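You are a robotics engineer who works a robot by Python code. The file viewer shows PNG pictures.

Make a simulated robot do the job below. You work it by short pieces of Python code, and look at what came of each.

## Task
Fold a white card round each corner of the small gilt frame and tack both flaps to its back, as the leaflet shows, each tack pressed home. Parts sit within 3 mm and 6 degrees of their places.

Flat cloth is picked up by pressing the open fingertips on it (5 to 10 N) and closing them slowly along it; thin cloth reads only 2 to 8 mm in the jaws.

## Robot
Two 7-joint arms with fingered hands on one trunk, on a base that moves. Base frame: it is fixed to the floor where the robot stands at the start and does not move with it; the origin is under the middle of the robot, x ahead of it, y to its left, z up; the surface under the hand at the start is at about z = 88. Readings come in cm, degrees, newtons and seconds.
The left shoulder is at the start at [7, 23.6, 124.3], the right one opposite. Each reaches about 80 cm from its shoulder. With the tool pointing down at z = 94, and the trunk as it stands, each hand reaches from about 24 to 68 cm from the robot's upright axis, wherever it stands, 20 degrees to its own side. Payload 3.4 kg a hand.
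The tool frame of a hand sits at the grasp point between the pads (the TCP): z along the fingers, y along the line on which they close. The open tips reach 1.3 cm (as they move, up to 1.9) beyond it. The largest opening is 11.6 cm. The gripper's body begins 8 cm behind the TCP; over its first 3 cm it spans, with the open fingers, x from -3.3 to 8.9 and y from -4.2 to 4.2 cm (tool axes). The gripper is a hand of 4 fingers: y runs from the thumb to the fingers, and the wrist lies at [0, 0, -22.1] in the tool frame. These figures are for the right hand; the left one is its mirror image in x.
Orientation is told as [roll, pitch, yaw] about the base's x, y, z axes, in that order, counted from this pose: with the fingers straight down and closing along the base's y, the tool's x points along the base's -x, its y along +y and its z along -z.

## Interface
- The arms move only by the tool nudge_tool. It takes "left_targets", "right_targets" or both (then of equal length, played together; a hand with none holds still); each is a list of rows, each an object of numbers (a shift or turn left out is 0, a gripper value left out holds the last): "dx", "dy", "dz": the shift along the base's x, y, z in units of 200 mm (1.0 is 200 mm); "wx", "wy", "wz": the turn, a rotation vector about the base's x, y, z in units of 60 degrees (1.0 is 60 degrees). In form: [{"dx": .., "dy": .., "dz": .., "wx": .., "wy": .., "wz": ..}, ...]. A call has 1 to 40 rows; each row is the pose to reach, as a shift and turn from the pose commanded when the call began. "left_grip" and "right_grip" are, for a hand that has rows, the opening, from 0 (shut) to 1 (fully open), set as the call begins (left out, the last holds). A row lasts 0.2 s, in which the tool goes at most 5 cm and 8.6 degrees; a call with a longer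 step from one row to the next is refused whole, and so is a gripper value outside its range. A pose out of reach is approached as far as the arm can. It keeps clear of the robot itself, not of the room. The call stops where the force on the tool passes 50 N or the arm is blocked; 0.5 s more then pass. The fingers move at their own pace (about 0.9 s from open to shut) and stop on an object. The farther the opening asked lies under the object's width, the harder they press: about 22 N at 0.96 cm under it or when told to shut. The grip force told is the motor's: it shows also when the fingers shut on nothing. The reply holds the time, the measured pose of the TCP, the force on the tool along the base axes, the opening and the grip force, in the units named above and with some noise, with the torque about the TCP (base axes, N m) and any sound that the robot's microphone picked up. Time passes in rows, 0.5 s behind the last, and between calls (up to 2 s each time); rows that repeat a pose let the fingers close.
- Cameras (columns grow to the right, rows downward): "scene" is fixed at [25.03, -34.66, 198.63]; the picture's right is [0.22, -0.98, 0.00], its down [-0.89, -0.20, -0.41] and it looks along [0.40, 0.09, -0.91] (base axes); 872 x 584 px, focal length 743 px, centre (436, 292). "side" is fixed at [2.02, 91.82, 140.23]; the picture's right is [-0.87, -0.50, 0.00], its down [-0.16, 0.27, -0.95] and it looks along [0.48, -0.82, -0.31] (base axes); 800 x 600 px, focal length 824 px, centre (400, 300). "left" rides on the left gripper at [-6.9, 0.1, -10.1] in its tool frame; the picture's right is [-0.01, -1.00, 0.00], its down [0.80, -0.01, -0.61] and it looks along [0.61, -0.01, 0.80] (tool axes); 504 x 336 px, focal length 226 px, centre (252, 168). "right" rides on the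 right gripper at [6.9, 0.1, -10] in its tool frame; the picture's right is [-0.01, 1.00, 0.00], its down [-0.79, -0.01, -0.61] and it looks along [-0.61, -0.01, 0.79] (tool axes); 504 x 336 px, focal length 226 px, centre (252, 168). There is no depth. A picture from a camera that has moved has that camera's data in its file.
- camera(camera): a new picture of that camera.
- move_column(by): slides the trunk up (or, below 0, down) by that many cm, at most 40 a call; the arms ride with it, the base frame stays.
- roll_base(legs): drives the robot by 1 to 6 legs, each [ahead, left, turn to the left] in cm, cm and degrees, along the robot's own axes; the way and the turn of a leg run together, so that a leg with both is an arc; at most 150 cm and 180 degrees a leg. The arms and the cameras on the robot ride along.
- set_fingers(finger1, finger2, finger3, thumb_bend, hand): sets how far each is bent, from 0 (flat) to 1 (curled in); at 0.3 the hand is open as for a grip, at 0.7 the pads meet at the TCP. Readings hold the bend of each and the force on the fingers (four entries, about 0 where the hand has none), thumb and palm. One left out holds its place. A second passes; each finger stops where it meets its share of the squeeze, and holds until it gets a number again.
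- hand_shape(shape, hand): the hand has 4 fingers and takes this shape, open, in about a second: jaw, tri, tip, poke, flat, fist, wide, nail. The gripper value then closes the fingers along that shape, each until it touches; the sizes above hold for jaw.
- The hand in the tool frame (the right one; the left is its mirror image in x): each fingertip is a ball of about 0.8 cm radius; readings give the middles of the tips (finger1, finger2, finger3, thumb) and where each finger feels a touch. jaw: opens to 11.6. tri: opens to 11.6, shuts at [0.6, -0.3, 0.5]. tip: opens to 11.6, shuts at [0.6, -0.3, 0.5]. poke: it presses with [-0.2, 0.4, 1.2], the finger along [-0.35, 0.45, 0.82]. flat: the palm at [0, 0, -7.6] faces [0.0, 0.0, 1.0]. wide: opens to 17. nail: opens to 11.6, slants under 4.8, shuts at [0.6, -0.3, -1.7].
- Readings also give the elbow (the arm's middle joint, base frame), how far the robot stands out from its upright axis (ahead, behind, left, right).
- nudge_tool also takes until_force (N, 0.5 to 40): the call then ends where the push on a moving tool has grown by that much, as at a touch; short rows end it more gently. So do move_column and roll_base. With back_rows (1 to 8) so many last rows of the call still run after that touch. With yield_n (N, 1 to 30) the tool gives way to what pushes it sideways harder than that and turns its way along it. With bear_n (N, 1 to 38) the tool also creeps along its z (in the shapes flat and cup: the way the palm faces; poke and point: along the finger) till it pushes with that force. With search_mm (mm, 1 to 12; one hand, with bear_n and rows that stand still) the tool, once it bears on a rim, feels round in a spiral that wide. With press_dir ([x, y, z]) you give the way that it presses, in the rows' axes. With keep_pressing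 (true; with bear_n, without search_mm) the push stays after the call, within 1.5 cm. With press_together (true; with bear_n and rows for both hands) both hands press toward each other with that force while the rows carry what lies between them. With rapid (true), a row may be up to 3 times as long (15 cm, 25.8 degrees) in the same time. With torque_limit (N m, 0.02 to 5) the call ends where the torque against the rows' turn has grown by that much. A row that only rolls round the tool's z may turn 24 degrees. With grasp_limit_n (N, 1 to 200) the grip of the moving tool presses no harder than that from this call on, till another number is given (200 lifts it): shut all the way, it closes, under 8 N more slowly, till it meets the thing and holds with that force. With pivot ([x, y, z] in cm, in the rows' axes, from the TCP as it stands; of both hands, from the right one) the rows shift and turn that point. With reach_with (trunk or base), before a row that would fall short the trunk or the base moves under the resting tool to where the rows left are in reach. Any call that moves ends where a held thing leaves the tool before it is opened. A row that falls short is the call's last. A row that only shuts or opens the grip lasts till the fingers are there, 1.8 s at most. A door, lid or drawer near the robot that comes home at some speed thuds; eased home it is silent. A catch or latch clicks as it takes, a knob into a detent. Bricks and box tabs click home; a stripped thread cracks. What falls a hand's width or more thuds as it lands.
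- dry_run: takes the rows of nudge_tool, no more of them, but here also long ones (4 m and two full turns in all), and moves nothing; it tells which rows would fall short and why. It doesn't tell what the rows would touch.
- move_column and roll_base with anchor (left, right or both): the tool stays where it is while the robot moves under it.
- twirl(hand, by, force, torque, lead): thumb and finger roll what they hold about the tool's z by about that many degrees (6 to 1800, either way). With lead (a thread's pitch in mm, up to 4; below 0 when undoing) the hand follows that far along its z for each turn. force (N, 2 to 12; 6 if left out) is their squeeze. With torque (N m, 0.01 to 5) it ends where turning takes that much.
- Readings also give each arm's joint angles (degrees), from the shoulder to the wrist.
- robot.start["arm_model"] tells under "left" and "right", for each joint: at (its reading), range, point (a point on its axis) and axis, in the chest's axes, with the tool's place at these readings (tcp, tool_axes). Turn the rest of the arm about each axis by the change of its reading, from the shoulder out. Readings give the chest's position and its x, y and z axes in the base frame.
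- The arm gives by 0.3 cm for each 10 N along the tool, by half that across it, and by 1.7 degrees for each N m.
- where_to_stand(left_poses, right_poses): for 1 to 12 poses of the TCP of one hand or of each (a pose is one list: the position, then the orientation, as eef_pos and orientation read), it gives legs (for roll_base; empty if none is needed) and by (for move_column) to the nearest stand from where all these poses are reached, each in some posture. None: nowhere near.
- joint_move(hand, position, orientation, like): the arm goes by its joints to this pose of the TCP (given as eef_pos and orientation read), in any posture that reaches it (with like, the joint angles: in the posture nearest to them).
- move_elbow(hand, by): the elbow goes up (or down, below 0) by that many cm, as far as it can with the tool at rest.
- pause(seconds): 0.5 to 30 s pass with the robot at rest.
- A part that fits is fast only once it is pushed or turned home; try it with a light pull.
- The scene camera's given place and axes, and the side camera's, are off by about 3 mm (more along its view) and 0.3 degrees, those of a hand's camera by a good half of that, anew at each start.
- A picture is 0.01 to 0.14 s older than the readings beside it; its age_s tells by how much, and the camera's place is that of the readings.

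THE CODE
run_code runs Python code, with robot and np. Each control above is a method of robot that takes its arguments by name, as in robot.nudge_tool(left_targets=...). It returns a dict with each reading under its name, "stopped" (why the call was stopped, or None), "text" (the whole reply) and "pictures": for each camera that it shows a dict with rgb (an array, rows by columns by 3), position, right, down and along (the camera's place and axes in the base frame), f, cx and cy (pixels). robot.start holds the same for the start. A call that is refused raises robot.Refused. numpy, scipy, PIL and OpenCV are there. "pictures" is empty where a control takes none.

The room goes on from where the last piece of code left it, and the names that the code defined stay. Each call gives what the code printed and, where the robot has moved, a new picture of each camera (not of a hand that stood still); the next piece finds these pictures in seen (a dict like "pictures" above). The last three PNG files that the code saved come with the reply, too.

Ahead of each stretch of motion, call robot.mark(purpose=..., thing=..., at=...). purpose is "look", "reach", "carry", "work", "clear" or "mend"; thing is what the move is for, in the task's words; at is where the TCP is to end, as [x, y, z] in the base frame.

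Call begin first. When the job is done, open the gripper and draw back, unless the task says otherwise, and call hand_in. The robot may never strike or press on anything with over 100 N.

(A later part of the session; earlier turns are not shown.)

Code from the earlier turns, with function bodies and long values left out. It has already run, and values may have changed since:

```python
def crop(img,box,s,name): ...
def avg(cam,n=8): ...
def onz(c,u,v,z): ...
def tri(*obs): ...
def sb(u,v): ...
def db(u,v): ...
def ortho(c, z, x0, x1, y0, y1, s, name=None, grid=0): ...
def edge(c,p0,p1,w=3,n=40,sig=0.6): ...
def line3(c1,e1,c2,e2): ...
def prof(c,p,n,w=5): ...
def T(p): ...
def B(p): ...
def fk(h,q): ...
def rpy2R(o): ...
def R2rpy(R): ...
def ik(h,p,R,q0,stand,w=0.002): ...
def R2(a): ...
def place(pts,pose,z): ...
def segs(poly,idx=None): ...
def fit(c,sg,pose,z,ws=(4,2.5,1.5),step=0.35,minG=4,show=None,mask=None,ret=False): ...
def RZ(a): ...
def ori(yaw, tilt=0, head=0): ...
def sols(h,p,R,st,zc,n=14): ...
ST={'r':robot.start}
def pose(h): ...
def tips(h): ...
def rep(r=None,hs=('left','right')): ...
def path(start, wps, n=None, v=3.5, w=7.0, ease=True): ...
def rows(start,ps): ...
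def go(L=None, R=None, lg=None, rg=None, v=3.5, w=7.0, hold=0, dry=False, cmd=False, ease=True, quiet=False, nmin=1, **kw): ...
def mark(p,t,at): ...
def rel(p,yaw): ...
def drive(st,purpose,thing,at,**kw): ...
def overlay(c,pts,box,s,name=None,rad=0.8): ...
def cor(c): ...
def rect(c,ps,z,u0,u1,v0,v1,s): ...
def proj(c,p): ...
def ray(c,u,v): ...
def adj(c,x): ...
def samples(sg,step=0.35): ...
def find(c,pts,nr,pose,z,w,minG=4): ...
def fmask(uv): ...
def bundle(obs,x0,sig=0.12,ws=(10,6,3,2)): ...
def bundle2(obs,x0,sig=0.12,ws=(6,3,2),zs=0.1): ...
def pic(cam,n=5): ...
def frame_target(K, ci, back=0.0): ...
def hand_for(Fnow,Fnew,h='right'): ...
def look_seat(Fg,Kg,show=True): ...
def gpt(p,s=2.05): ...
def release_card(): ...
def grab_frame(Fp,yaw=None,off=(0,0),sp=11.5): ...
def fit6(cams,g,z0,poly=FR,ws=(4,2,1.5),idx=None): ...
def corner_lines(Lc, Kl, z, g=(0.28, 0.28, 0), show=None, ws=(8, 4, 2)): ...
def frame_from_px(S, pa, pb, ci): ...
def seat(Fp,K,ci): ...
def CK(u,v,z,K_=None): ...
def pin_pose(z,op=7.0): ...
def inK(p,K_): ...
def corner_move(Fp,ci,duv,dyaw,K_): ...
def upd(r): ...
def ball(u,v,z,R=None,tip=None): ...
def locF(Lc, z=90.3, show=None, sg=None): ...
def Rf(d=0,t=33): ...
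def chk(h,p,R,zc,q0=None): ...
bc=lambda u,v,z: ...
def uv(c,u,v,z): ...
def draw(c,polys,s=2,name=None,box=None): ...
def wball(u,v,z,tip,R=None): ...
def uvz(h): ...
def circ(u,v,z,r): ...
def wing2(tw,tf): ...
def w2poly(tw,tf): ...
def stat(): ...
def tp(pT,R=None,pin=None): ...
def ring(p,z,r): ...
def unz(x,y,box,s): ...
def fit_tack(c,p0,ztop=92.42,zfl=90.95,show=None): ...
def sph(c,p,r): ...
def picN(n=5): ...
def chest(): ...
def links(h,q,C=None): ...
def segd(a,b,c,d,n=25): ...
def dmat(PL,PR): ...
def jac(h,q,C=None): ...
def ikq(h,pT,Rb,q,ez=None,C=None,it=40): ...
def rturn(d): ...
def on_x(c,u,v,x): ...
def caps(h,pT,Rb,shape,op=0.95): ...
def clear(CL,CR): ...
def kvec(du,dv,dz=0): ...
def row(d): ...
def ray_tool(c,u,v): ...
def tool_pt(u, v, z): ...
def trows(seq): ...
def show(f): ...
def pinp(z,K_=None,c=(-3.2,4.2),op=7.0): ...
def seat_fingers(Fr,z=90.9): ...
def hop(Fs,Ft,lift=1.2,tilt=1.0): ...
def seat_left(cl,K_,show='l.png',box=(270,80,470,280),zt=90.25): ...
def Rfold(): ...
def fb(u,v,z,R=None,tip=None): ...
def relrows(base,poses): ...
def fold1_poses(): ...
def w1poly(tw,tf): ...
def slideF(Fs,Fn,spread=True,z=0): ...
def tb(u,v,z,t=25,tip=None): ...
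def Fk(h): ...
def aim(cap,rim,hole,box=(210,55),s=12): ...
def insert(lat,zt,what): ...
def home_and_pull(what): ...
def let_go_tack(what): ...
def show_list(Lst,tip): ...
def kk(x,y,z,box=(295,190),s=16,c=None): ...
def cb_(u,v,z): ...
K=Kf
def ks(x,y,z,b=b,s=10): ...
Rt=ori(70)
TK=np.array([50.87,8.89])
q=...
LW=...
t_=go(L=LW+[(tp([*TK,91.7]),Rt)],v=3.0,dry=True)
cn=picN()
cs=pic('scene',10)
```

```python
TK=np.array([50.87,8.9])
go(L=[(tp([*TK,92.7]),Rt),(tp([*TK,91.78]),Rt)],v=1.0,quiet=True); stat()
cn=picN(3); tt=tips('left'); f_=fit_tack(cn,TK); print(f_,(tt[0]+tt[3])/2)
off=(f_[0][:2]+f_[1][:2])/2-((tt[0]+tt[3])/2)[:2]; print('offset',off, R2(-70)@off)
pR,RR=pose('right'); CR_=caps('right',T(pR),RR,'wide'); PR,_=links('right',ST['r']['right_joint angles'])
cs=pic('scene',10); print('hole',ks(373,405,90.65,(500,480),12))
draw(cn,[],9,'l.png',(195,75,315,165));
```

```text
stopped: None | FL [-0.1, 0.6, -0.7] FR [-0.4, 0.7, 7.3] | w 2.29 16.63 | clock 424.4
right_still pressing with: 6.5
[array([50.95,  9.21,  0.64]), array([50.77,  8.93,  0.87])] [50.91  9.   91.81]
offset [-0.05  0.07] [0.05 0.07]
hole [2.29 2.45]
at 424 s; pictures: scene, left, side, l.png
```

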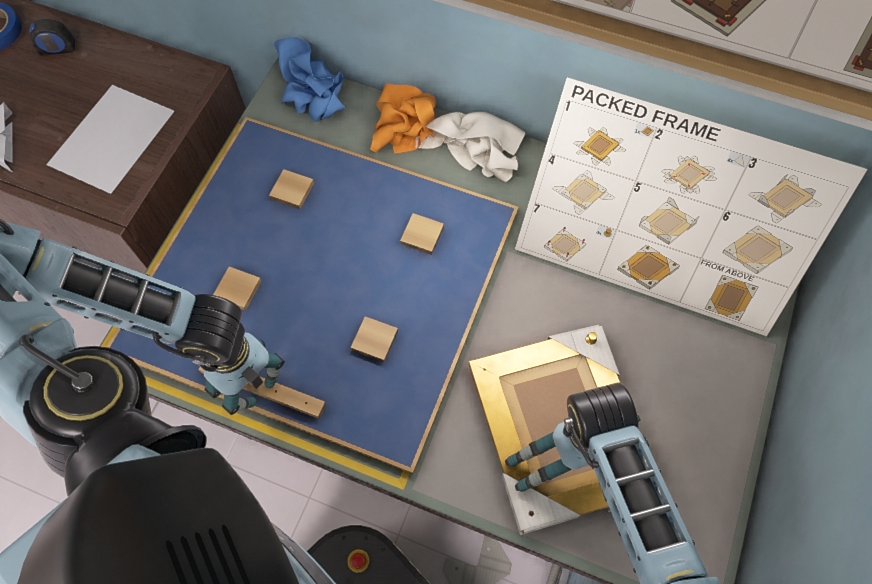

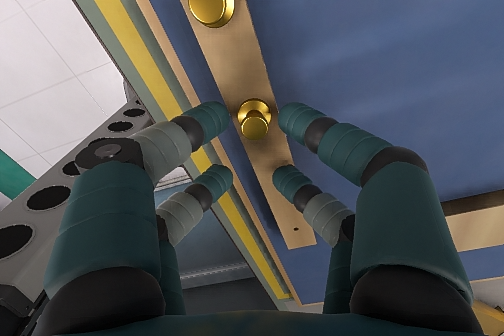

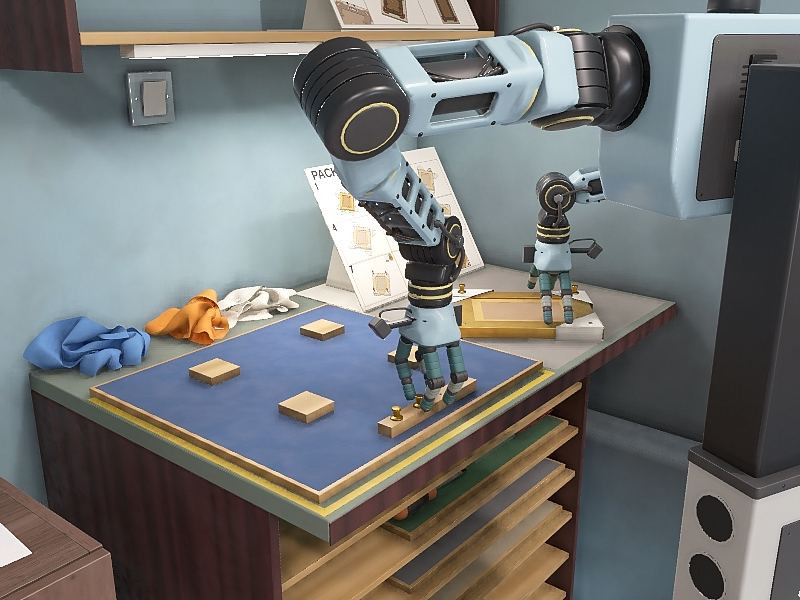

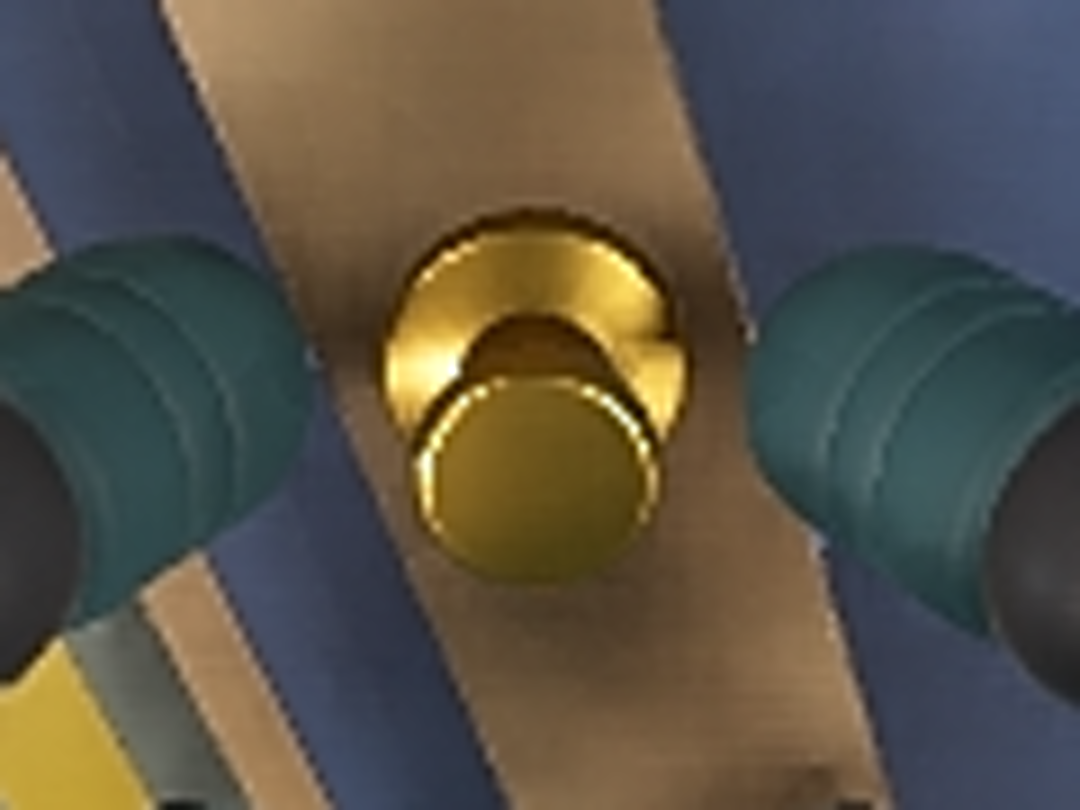

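```python
Hh=CK(2.2,2.7,95.0); Ri=ori(26); p=T(pose('left')[0])
LW=[(p+[0,0,1.4],Rt),(p+[0.5,-0.5,2.1],Rt),(np.array([53.0,-1,95.0]),Rt),(np.array([52.0,-9,95.8]),ori(60)),(np.array([43.8,-27,96.8]),ori(35)),(tp(CK(0.5,1.8,95.6),Ri),Ri),(tp(Hh,Ri),Ri)]
t_=go(L=LW+[(tp(np.r_[Hh[:2],91.0],Ri),Ri)],v=3.0,dry=True); print(t_)
q=np.array(ST['r']['left_joint angles'])
for w_ in LW[4:]+[(tp(np.r_[Hh[:2],91.4],Ri),Ri)]: print(clear(caps('left',*w_,'jaw'),CR_))
if t_.startswith('every'):
    mark('reach','third tack',p)
    r=robot.nudge_tool(left_targets=[{}]*2,left_grip=0,grasp_limit_n=12); upd(r); stat(); print(r['left_finger forces'],r['left_fingertips'],r.get('left_touch'))
    if r['left_finger forces'][0]>5:
        mark('carry','third tack',LW[-1][0])
        go(L=LW,v=3.0,hold=1,quiet=True); stat(); print(uvz('right')[0],ST['r']['left_orientation'],ST['r']['left_fingertips'])
        cn=picN(); draw(cn,[],12,'l.png',(210,55,300,145));
```

```text
every row is in reach
left fingertips at the last pose, as now bent (base frame): [[41.3, -42.5, 91.0], [37.7, -43.7, 91.0], [38.8, -47.4, 91.1], [42.4, -46.2, 91.1]]
(np.float64(8.4), 'f', 'f')
(np.float64(2.9), 'f', 'cam')
(np.float64(1.5), 'f', 'cam')
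(np.float64(1.4), 'cam', 'palm')
stopped: None | FL [-0.4, -0.7, -0.2] FR [-0.5, 0.4, 6.7] | w 0.54 16.63 | clock 426.1
right_still pressing with: 6.5
[6.8, 0.0, 0.0, 0.0, 6.6, 0.0] [[-1.9, 0.89, 0.35], [1.91, 0.6, 0.34], [1.93, -0.58, 0.35], [-1.89, -1.18, 0.51]] [[-1.68, 0.61, 0.26], None, None, [-1.7, -0.71, 0.26]]
stopped: None | FL [0.1, -0.6, -0.2] FR [-0.2, 1.1, 7.4] | w 0.44 16.63 | clock 431.6
right_still pressing with: 6.5
[ 1.81  6.27 91.28] [-0.1, -0.1, 17.0] [[-1.9, 0.89, 0.35], [1.91, 0.6, 0.34], [1.93, -0.58, 0.35], [-1.89, -1.18, 0.51]]
at 432 s; pictures: scene, left, side, l.png
```

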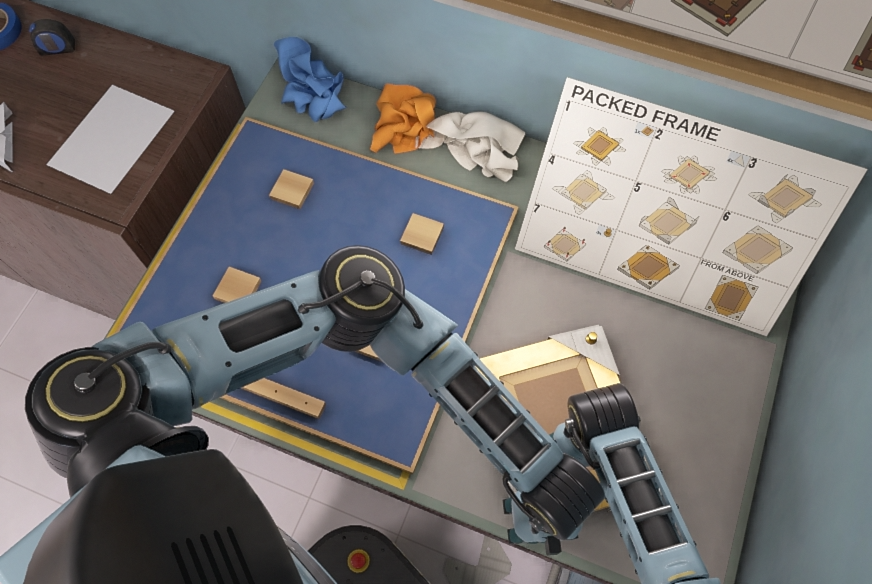

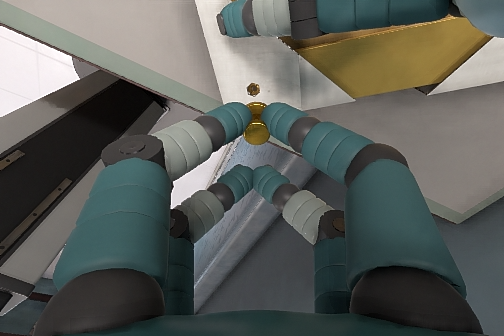

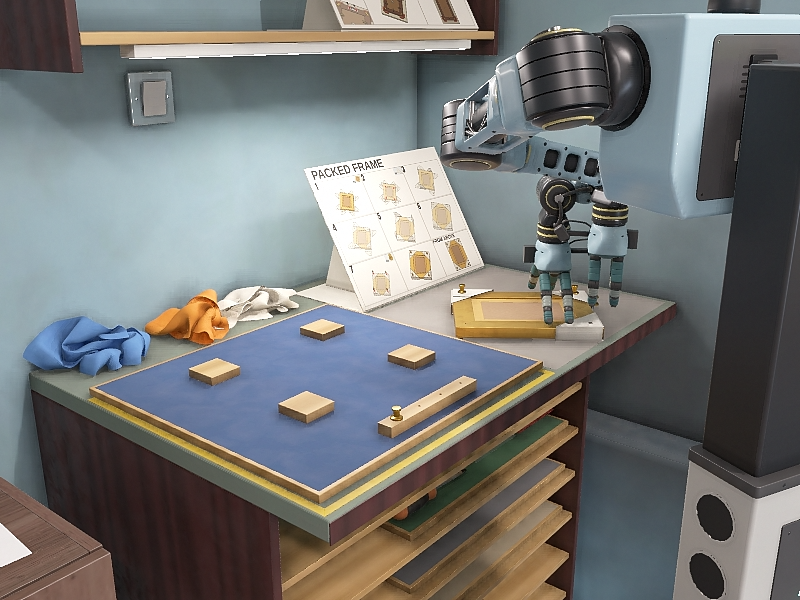

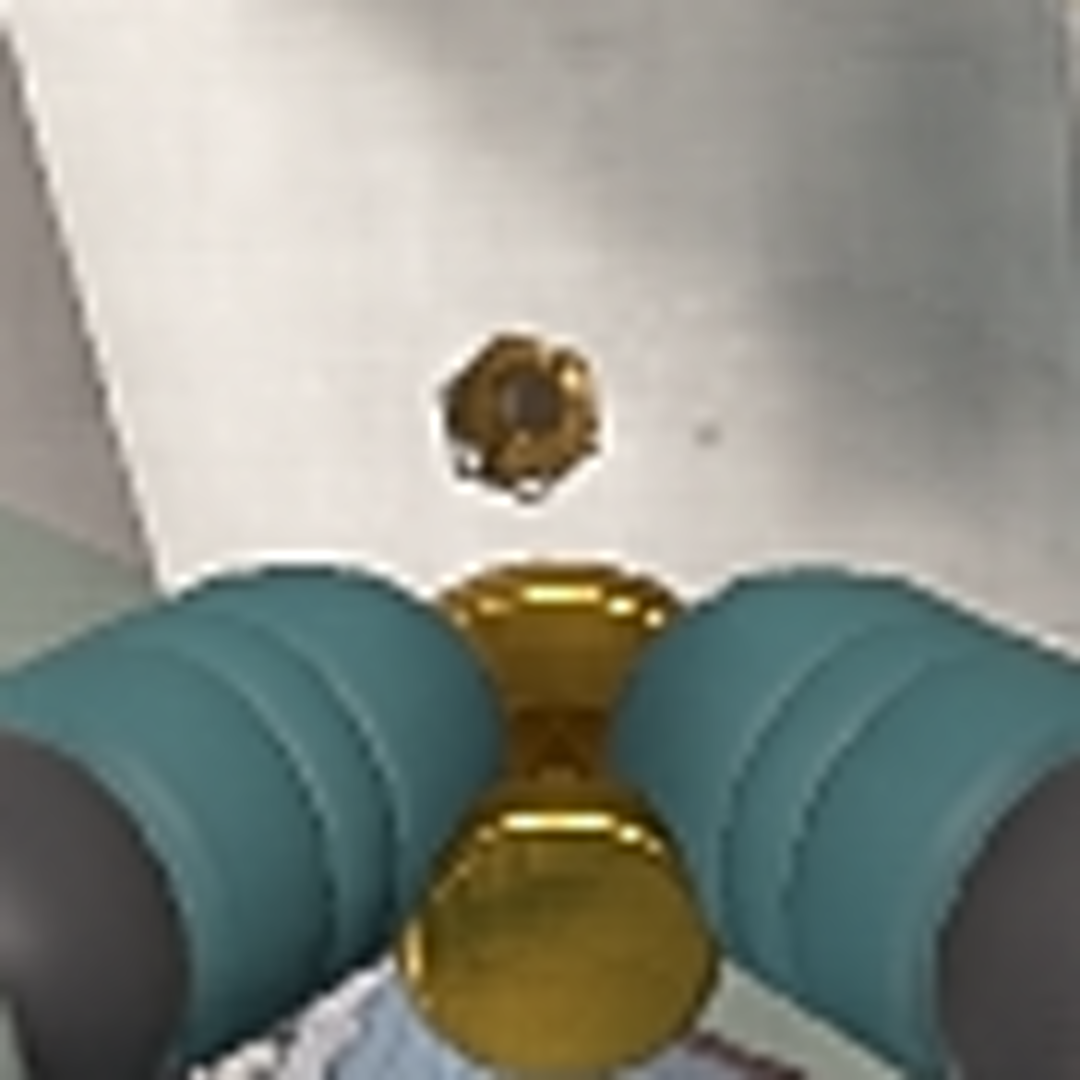

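```python
lat,zt=aim((562,943),(562,565),(530,402)); print(lat,zt)
lat[0]-=0.15
insert(lat,zt,'third tack')
cn=picN(); draw(cn,[],12,'l.png',(210,55,300,145));
cd=pic('side',16); draw(cd,[],22,'d.png',(572,303,617,343));
```

```text
cap [-1.53 -0.12 -0.4 ] flange [-1.62 -0.12  1.15] tip [-1.7  -0.12  2.55] hole [-1.83 -0.01  5.38]
[-0.13  0.11  0.  ] 95.43
stopped: stopped in row 8 (left hand): the force on the tool changed by as much as was asked; the commanded pose now lies on the row's line, as far along as the tool got | FL [0.0, -0.4, 2.3] FR [-0.4, 1.5, 7.7] | w 0.42 16.63 | clock 433.9
right_still pressing with: 6.5
[40.28, -44.83, 92.94]
at 434 s; pictures: scene, left, side, l.png, d.png
```

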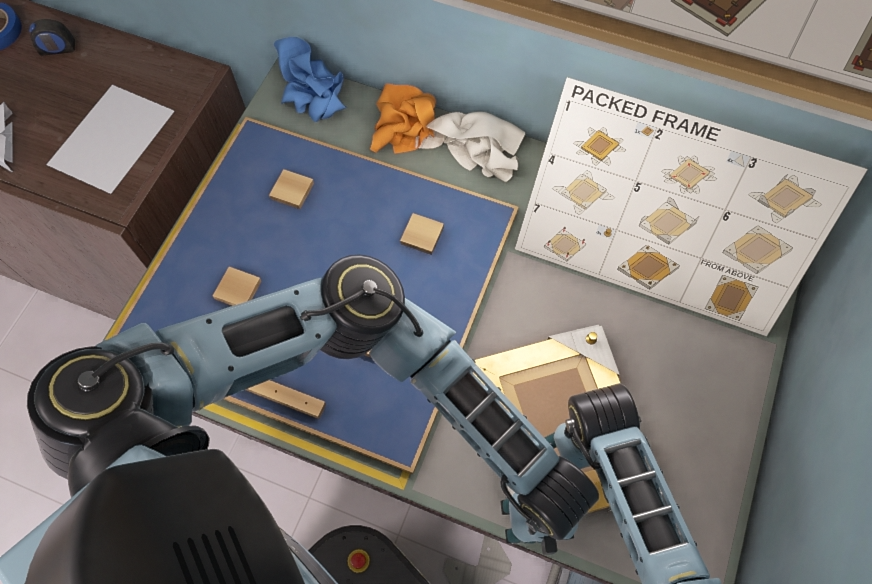

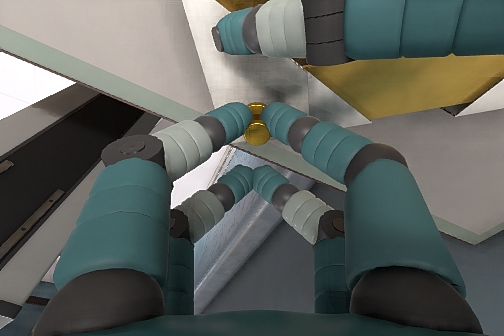

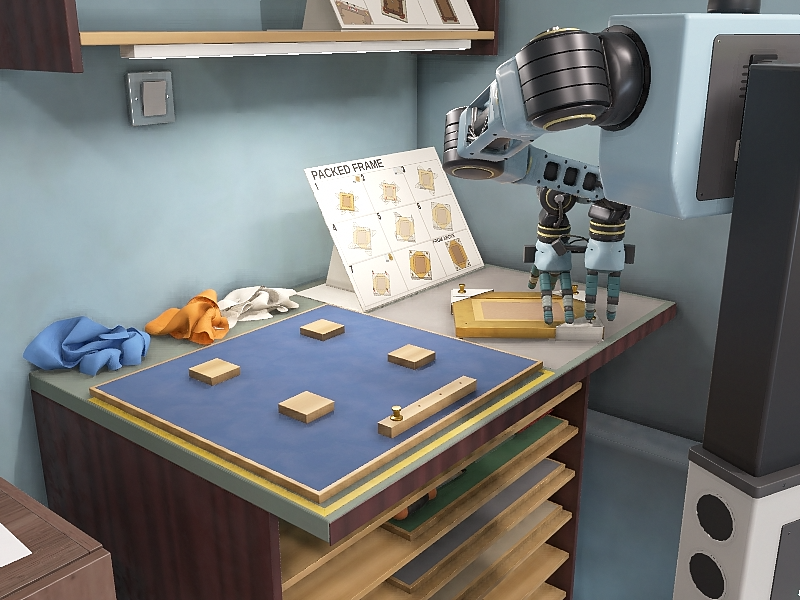

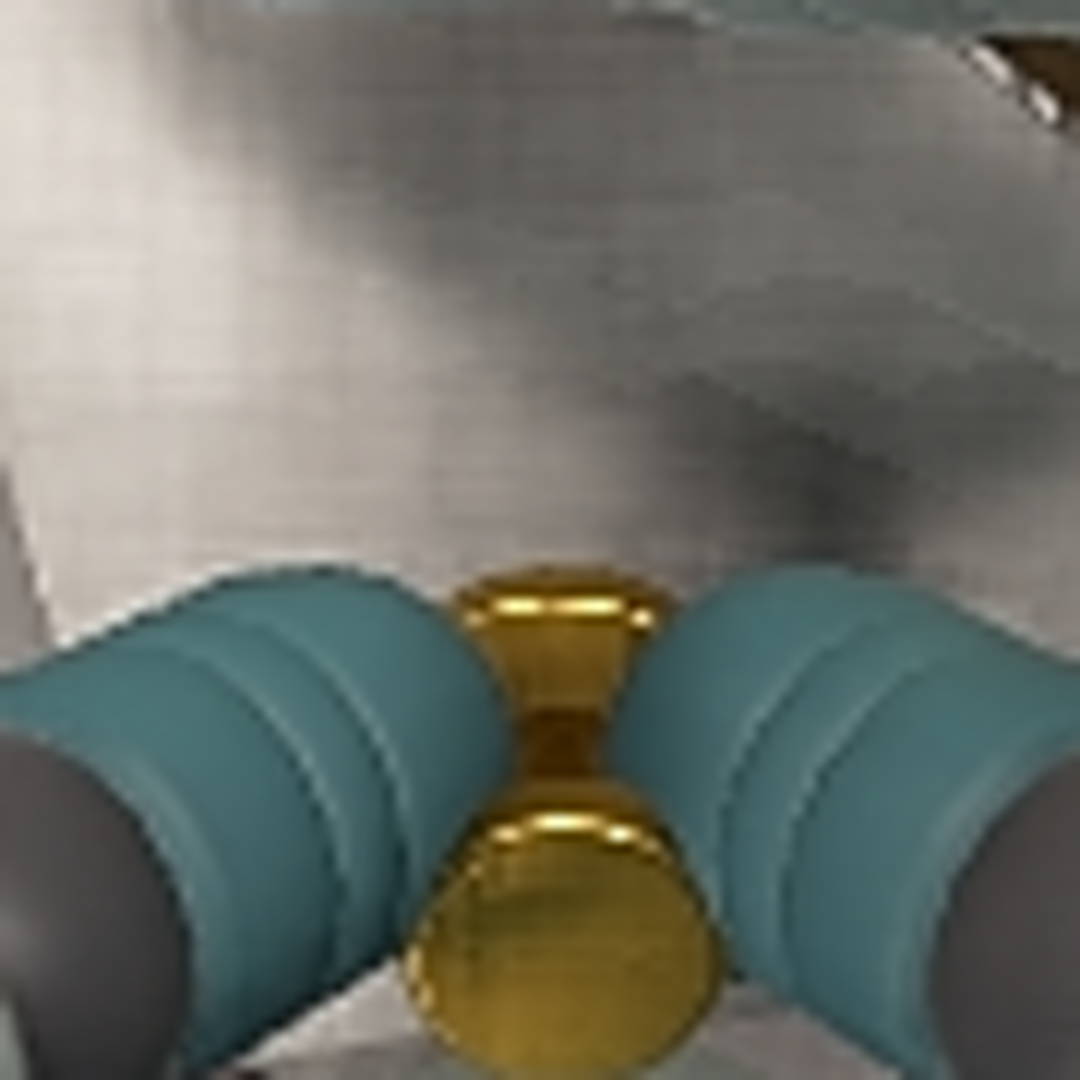

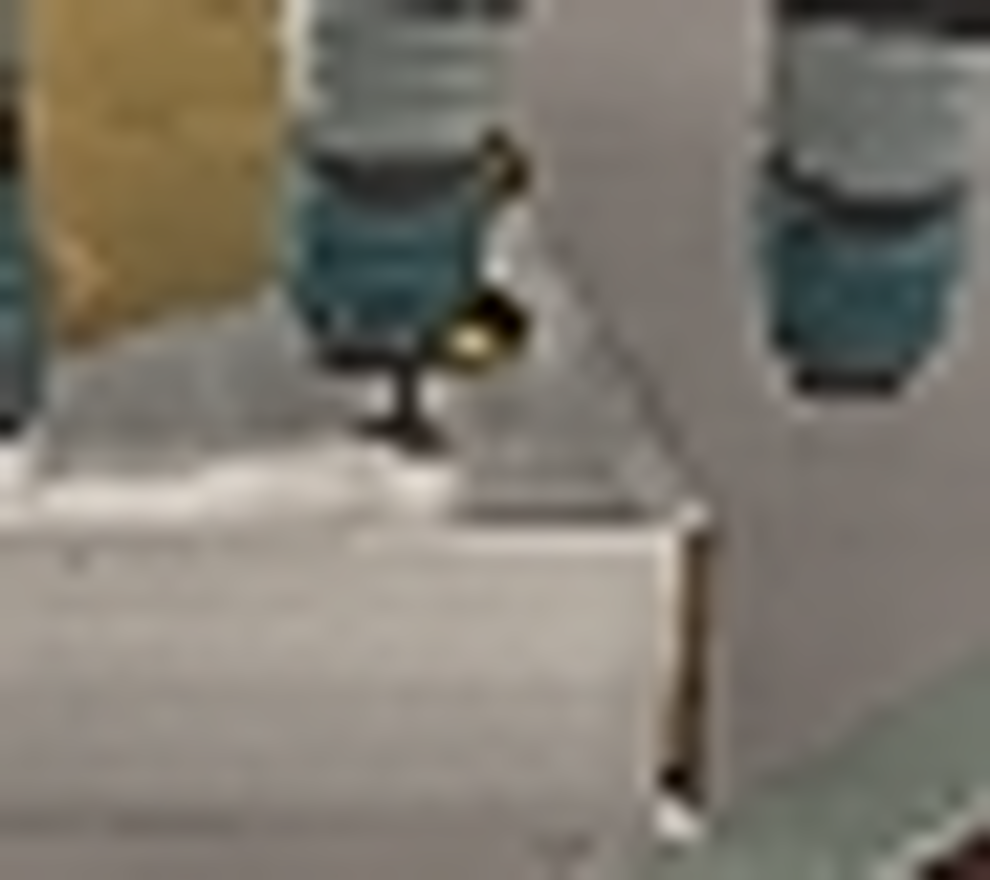

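```python
r=robot.nudge_tool(left_targets=[{}]*5,bear_n=5); upd(r); stat(); print(r['left_eef_pos'],r.get('left_mean force'),r['left_fingertips'],r.get('left_touch'),r.get('left_wrist_torque'))
cd=pic('side',16); draw(cd,[],22,'d.png',(572,303,617,343));
cn=picN(); draw(cn,[],12,'l.png',(210,55,300,145));
```

```text
stopped: None | FL [-0.7, 0.9, 4.3] FR [-0.4, -0.9, 5.1] | w 0.51 16.65 | clock 435.5
right_still pressing with: 6.5
[40.28, -44.86, 92.87] [0.34, -0.22, 3.87] [[-1.94, 0.81, 0.33], [1.89, 0.47, 0.35], [1.9, -0.45, 0.42], [-1.84, -0.93, 0.44]] [[-1.75, 0.55, 0.54], None, None, [-1.73, -0.68, 0.38]] None
at 436 s; pictures: scene, side, d.png, l.png
```

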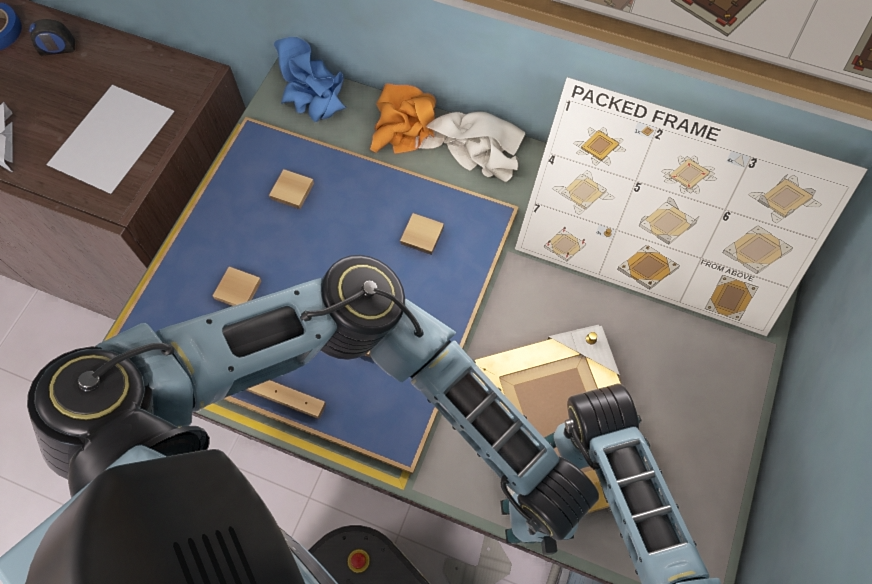

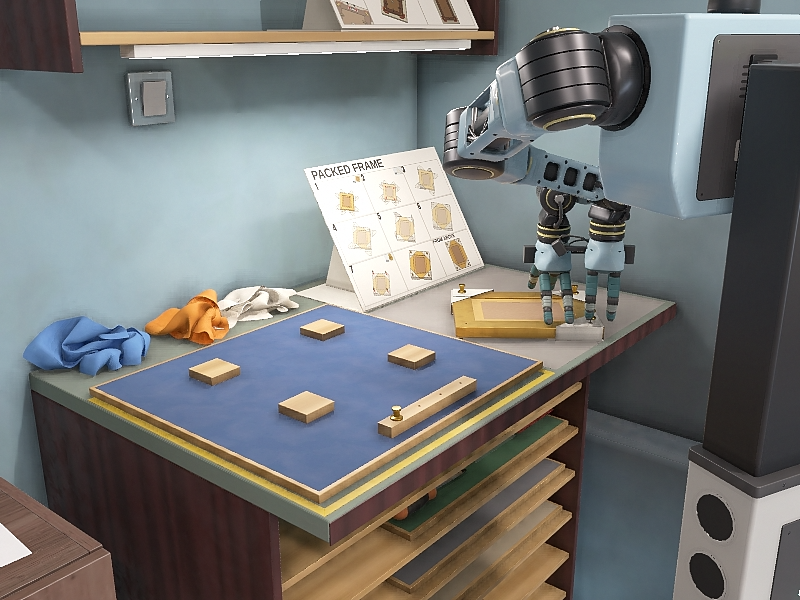

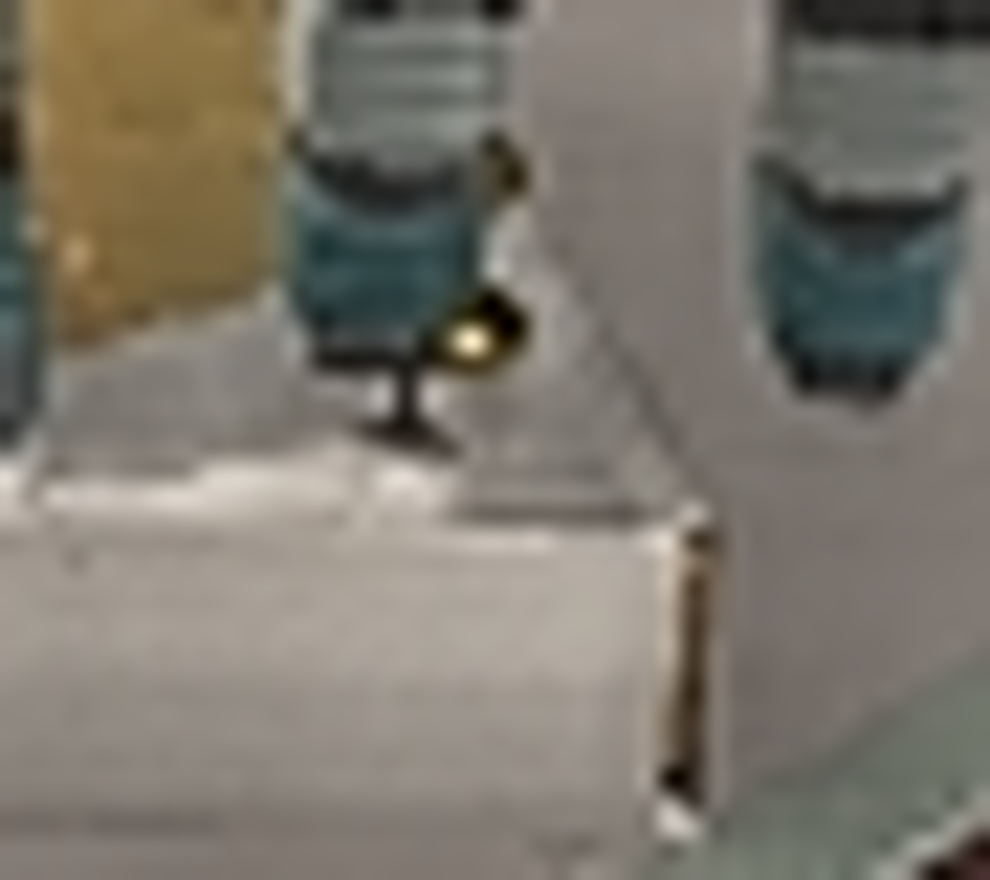

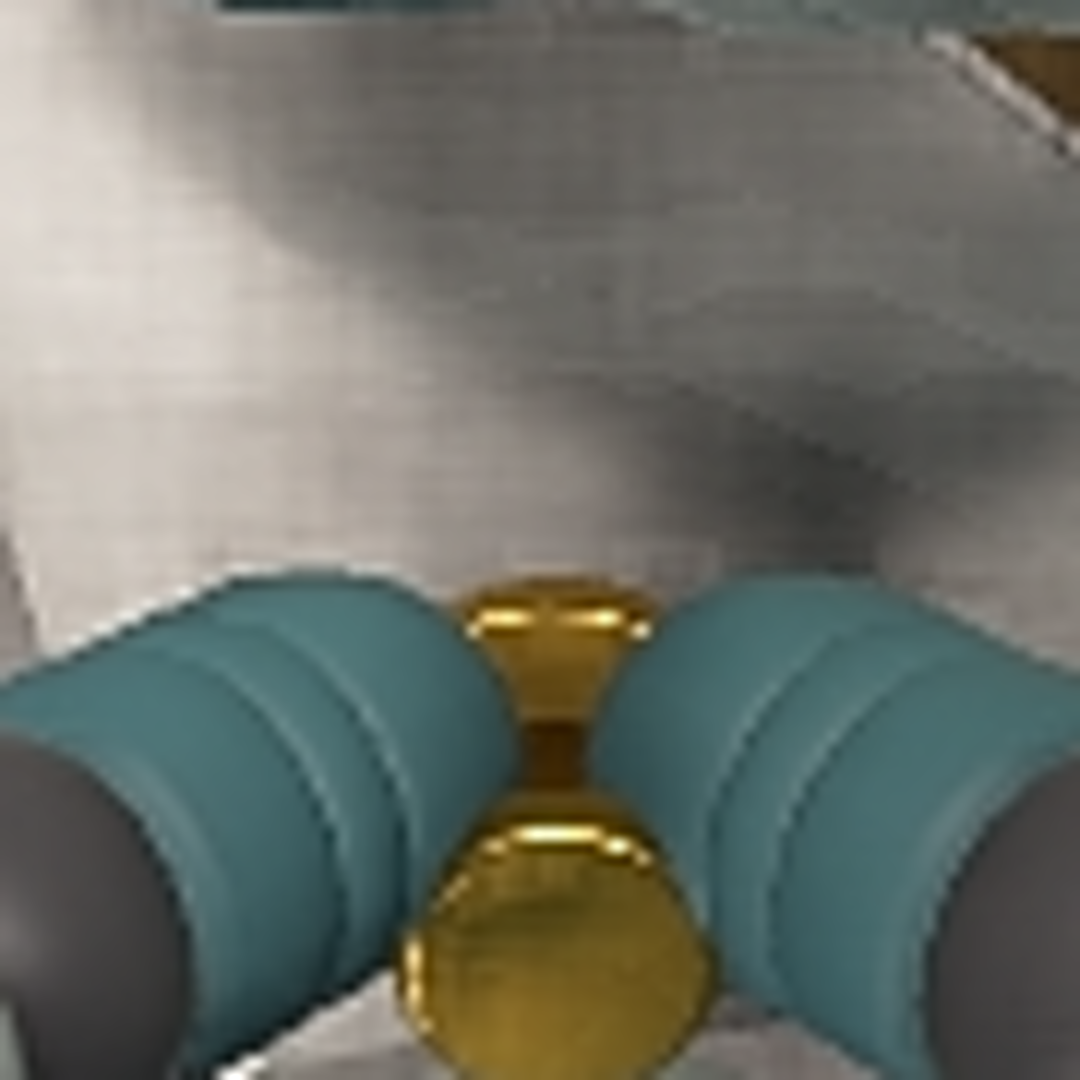

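```python
bx=(210,55)
zt2=pose('left')[0][2]
for dz in (90.35,90.45,90.55):
    a=[tool_pt(*unz(x,y,bx,12),95.43-dz)[:2] for x,y in ((8,20),(162,595))]
    b_=[tool_pt(*unz(x,y,bx,12),zt2-dz)[:2] for x,y in ((0,520),(38,650))]
    t=(a[1]-a[0])/np.linalg.norm(a[1]-a[0]); n=np.array([-t[1],t[0]])
    print(dz,'edge dir',t.round(2),'n',n.round(2),'shift along n',[(round(float((q-a[0])@n),3)) for q in b_],'expected',round(float(-lat[:2]@n),3))
print('flap hole hover',tool_pt(*unz(519.5,415,bx,12),95.43-90.45),'frame hole',tool_pt(*unz(530,402,bx,12),95.43-90.05))
c_=tool_pt(*unz(556,965,bx,12),-0.4); f_=tool_pt(*unz(560,578,bx,12),1.15); f_[0]+=0.88; print(c_,f_,f_+(f_-c_)*(1.4/1.55))
cn=picN(10); draw(cn,[],5,'l.png',(170,0,370,170));
cd=pic('side',30); draw(cd,[],44,'d.png',(580,313,602,329));
cr=pic('right',10); draw(cr,[],6,'r.png',(364,0,504,170));
```

```text
90.35 edge dir [ 0.98 -0.19] n [0.19 0.98] shift along n [0.145, 0.15] expected -0.052
90.45 edge dir [ 0.98 -0.19] n [0.19 0.98] shift along n [0.14, 0.145] expected -0.052
90.55 edge dir [ 0.98 -0.19] n [0.19 0.98] shift along n [0.135, 0.14] expected -0.052
flap hole hover [-1.89  0.05  4.98] frame hole [-1.83 -0.01  5.38]
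[-1.43 -0.09 -0.4 ] [-1.56 -0.11  1.15] [-1.69 -0.13  2.55]
at 436 s; pictures: l.png, d.png, r.png
```

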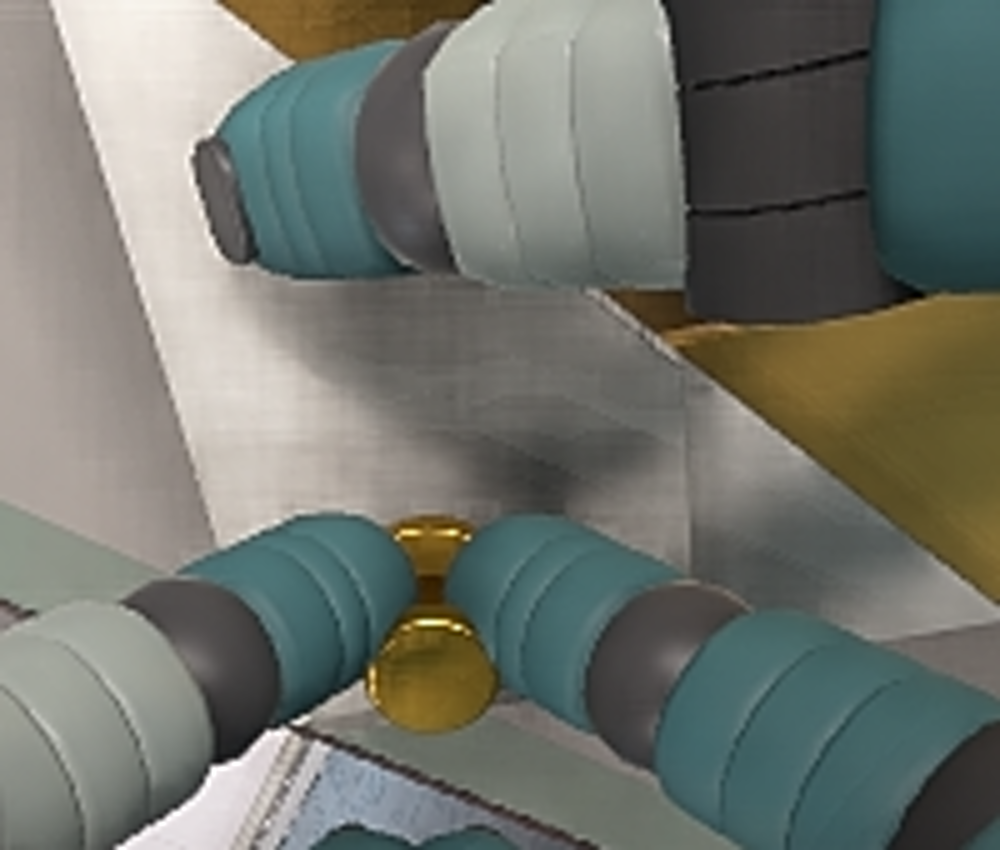

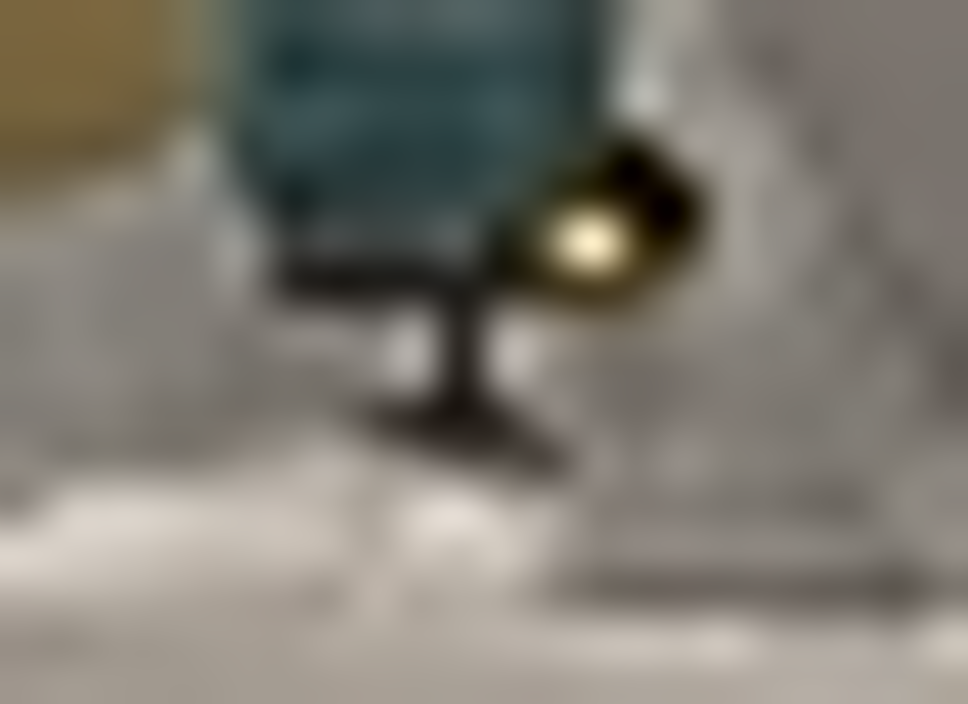

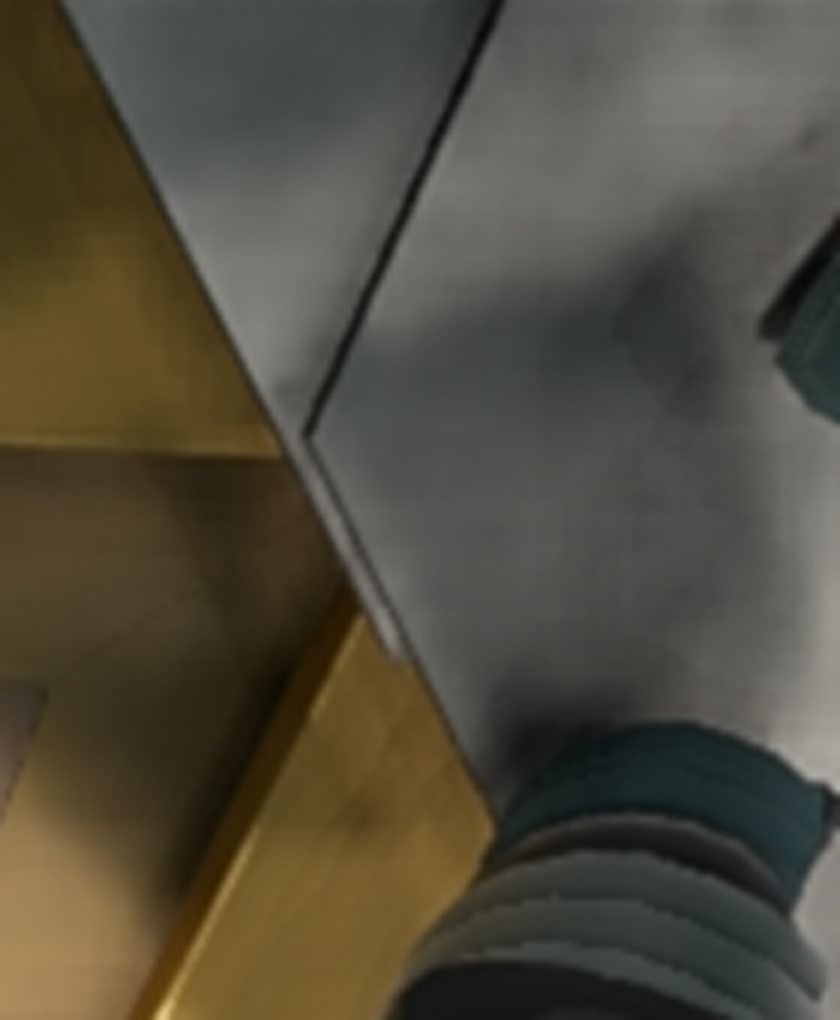

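```python
mark('mend','third tack',T(pose('left')[0])+[0,0,1.0])
r=robot.nudge_tool(left_targets=trows([(0,0,-0.5),(0,0,-1.1)])); upd(r); stat(); print(r['left_eef_pos'],r['left_fingertips'])
cn=picN(8); draw(cn,[],16,'l.png',(225,75,289,150));
cd=pic('side',30); draw(cd,[],30,'d.png',(576,305,608,331));
```

```text
stopped: None | FL [-0.1, -0.1, -0.5] FR [0.4, -0.9, 6.3] | w 0.39 16.65 | clock 436.6
right_still pressing with: 6.5
[40.17, -44.94, 93.79] [[-1.94, 0.81, 0.33], [1.91, 0.59, 0.35], [1.95, -0.57, 0.36], [-1.91, -1.02, 0.35]]
at 437 s; pictures: scene, left, side, l.png, d.png
```

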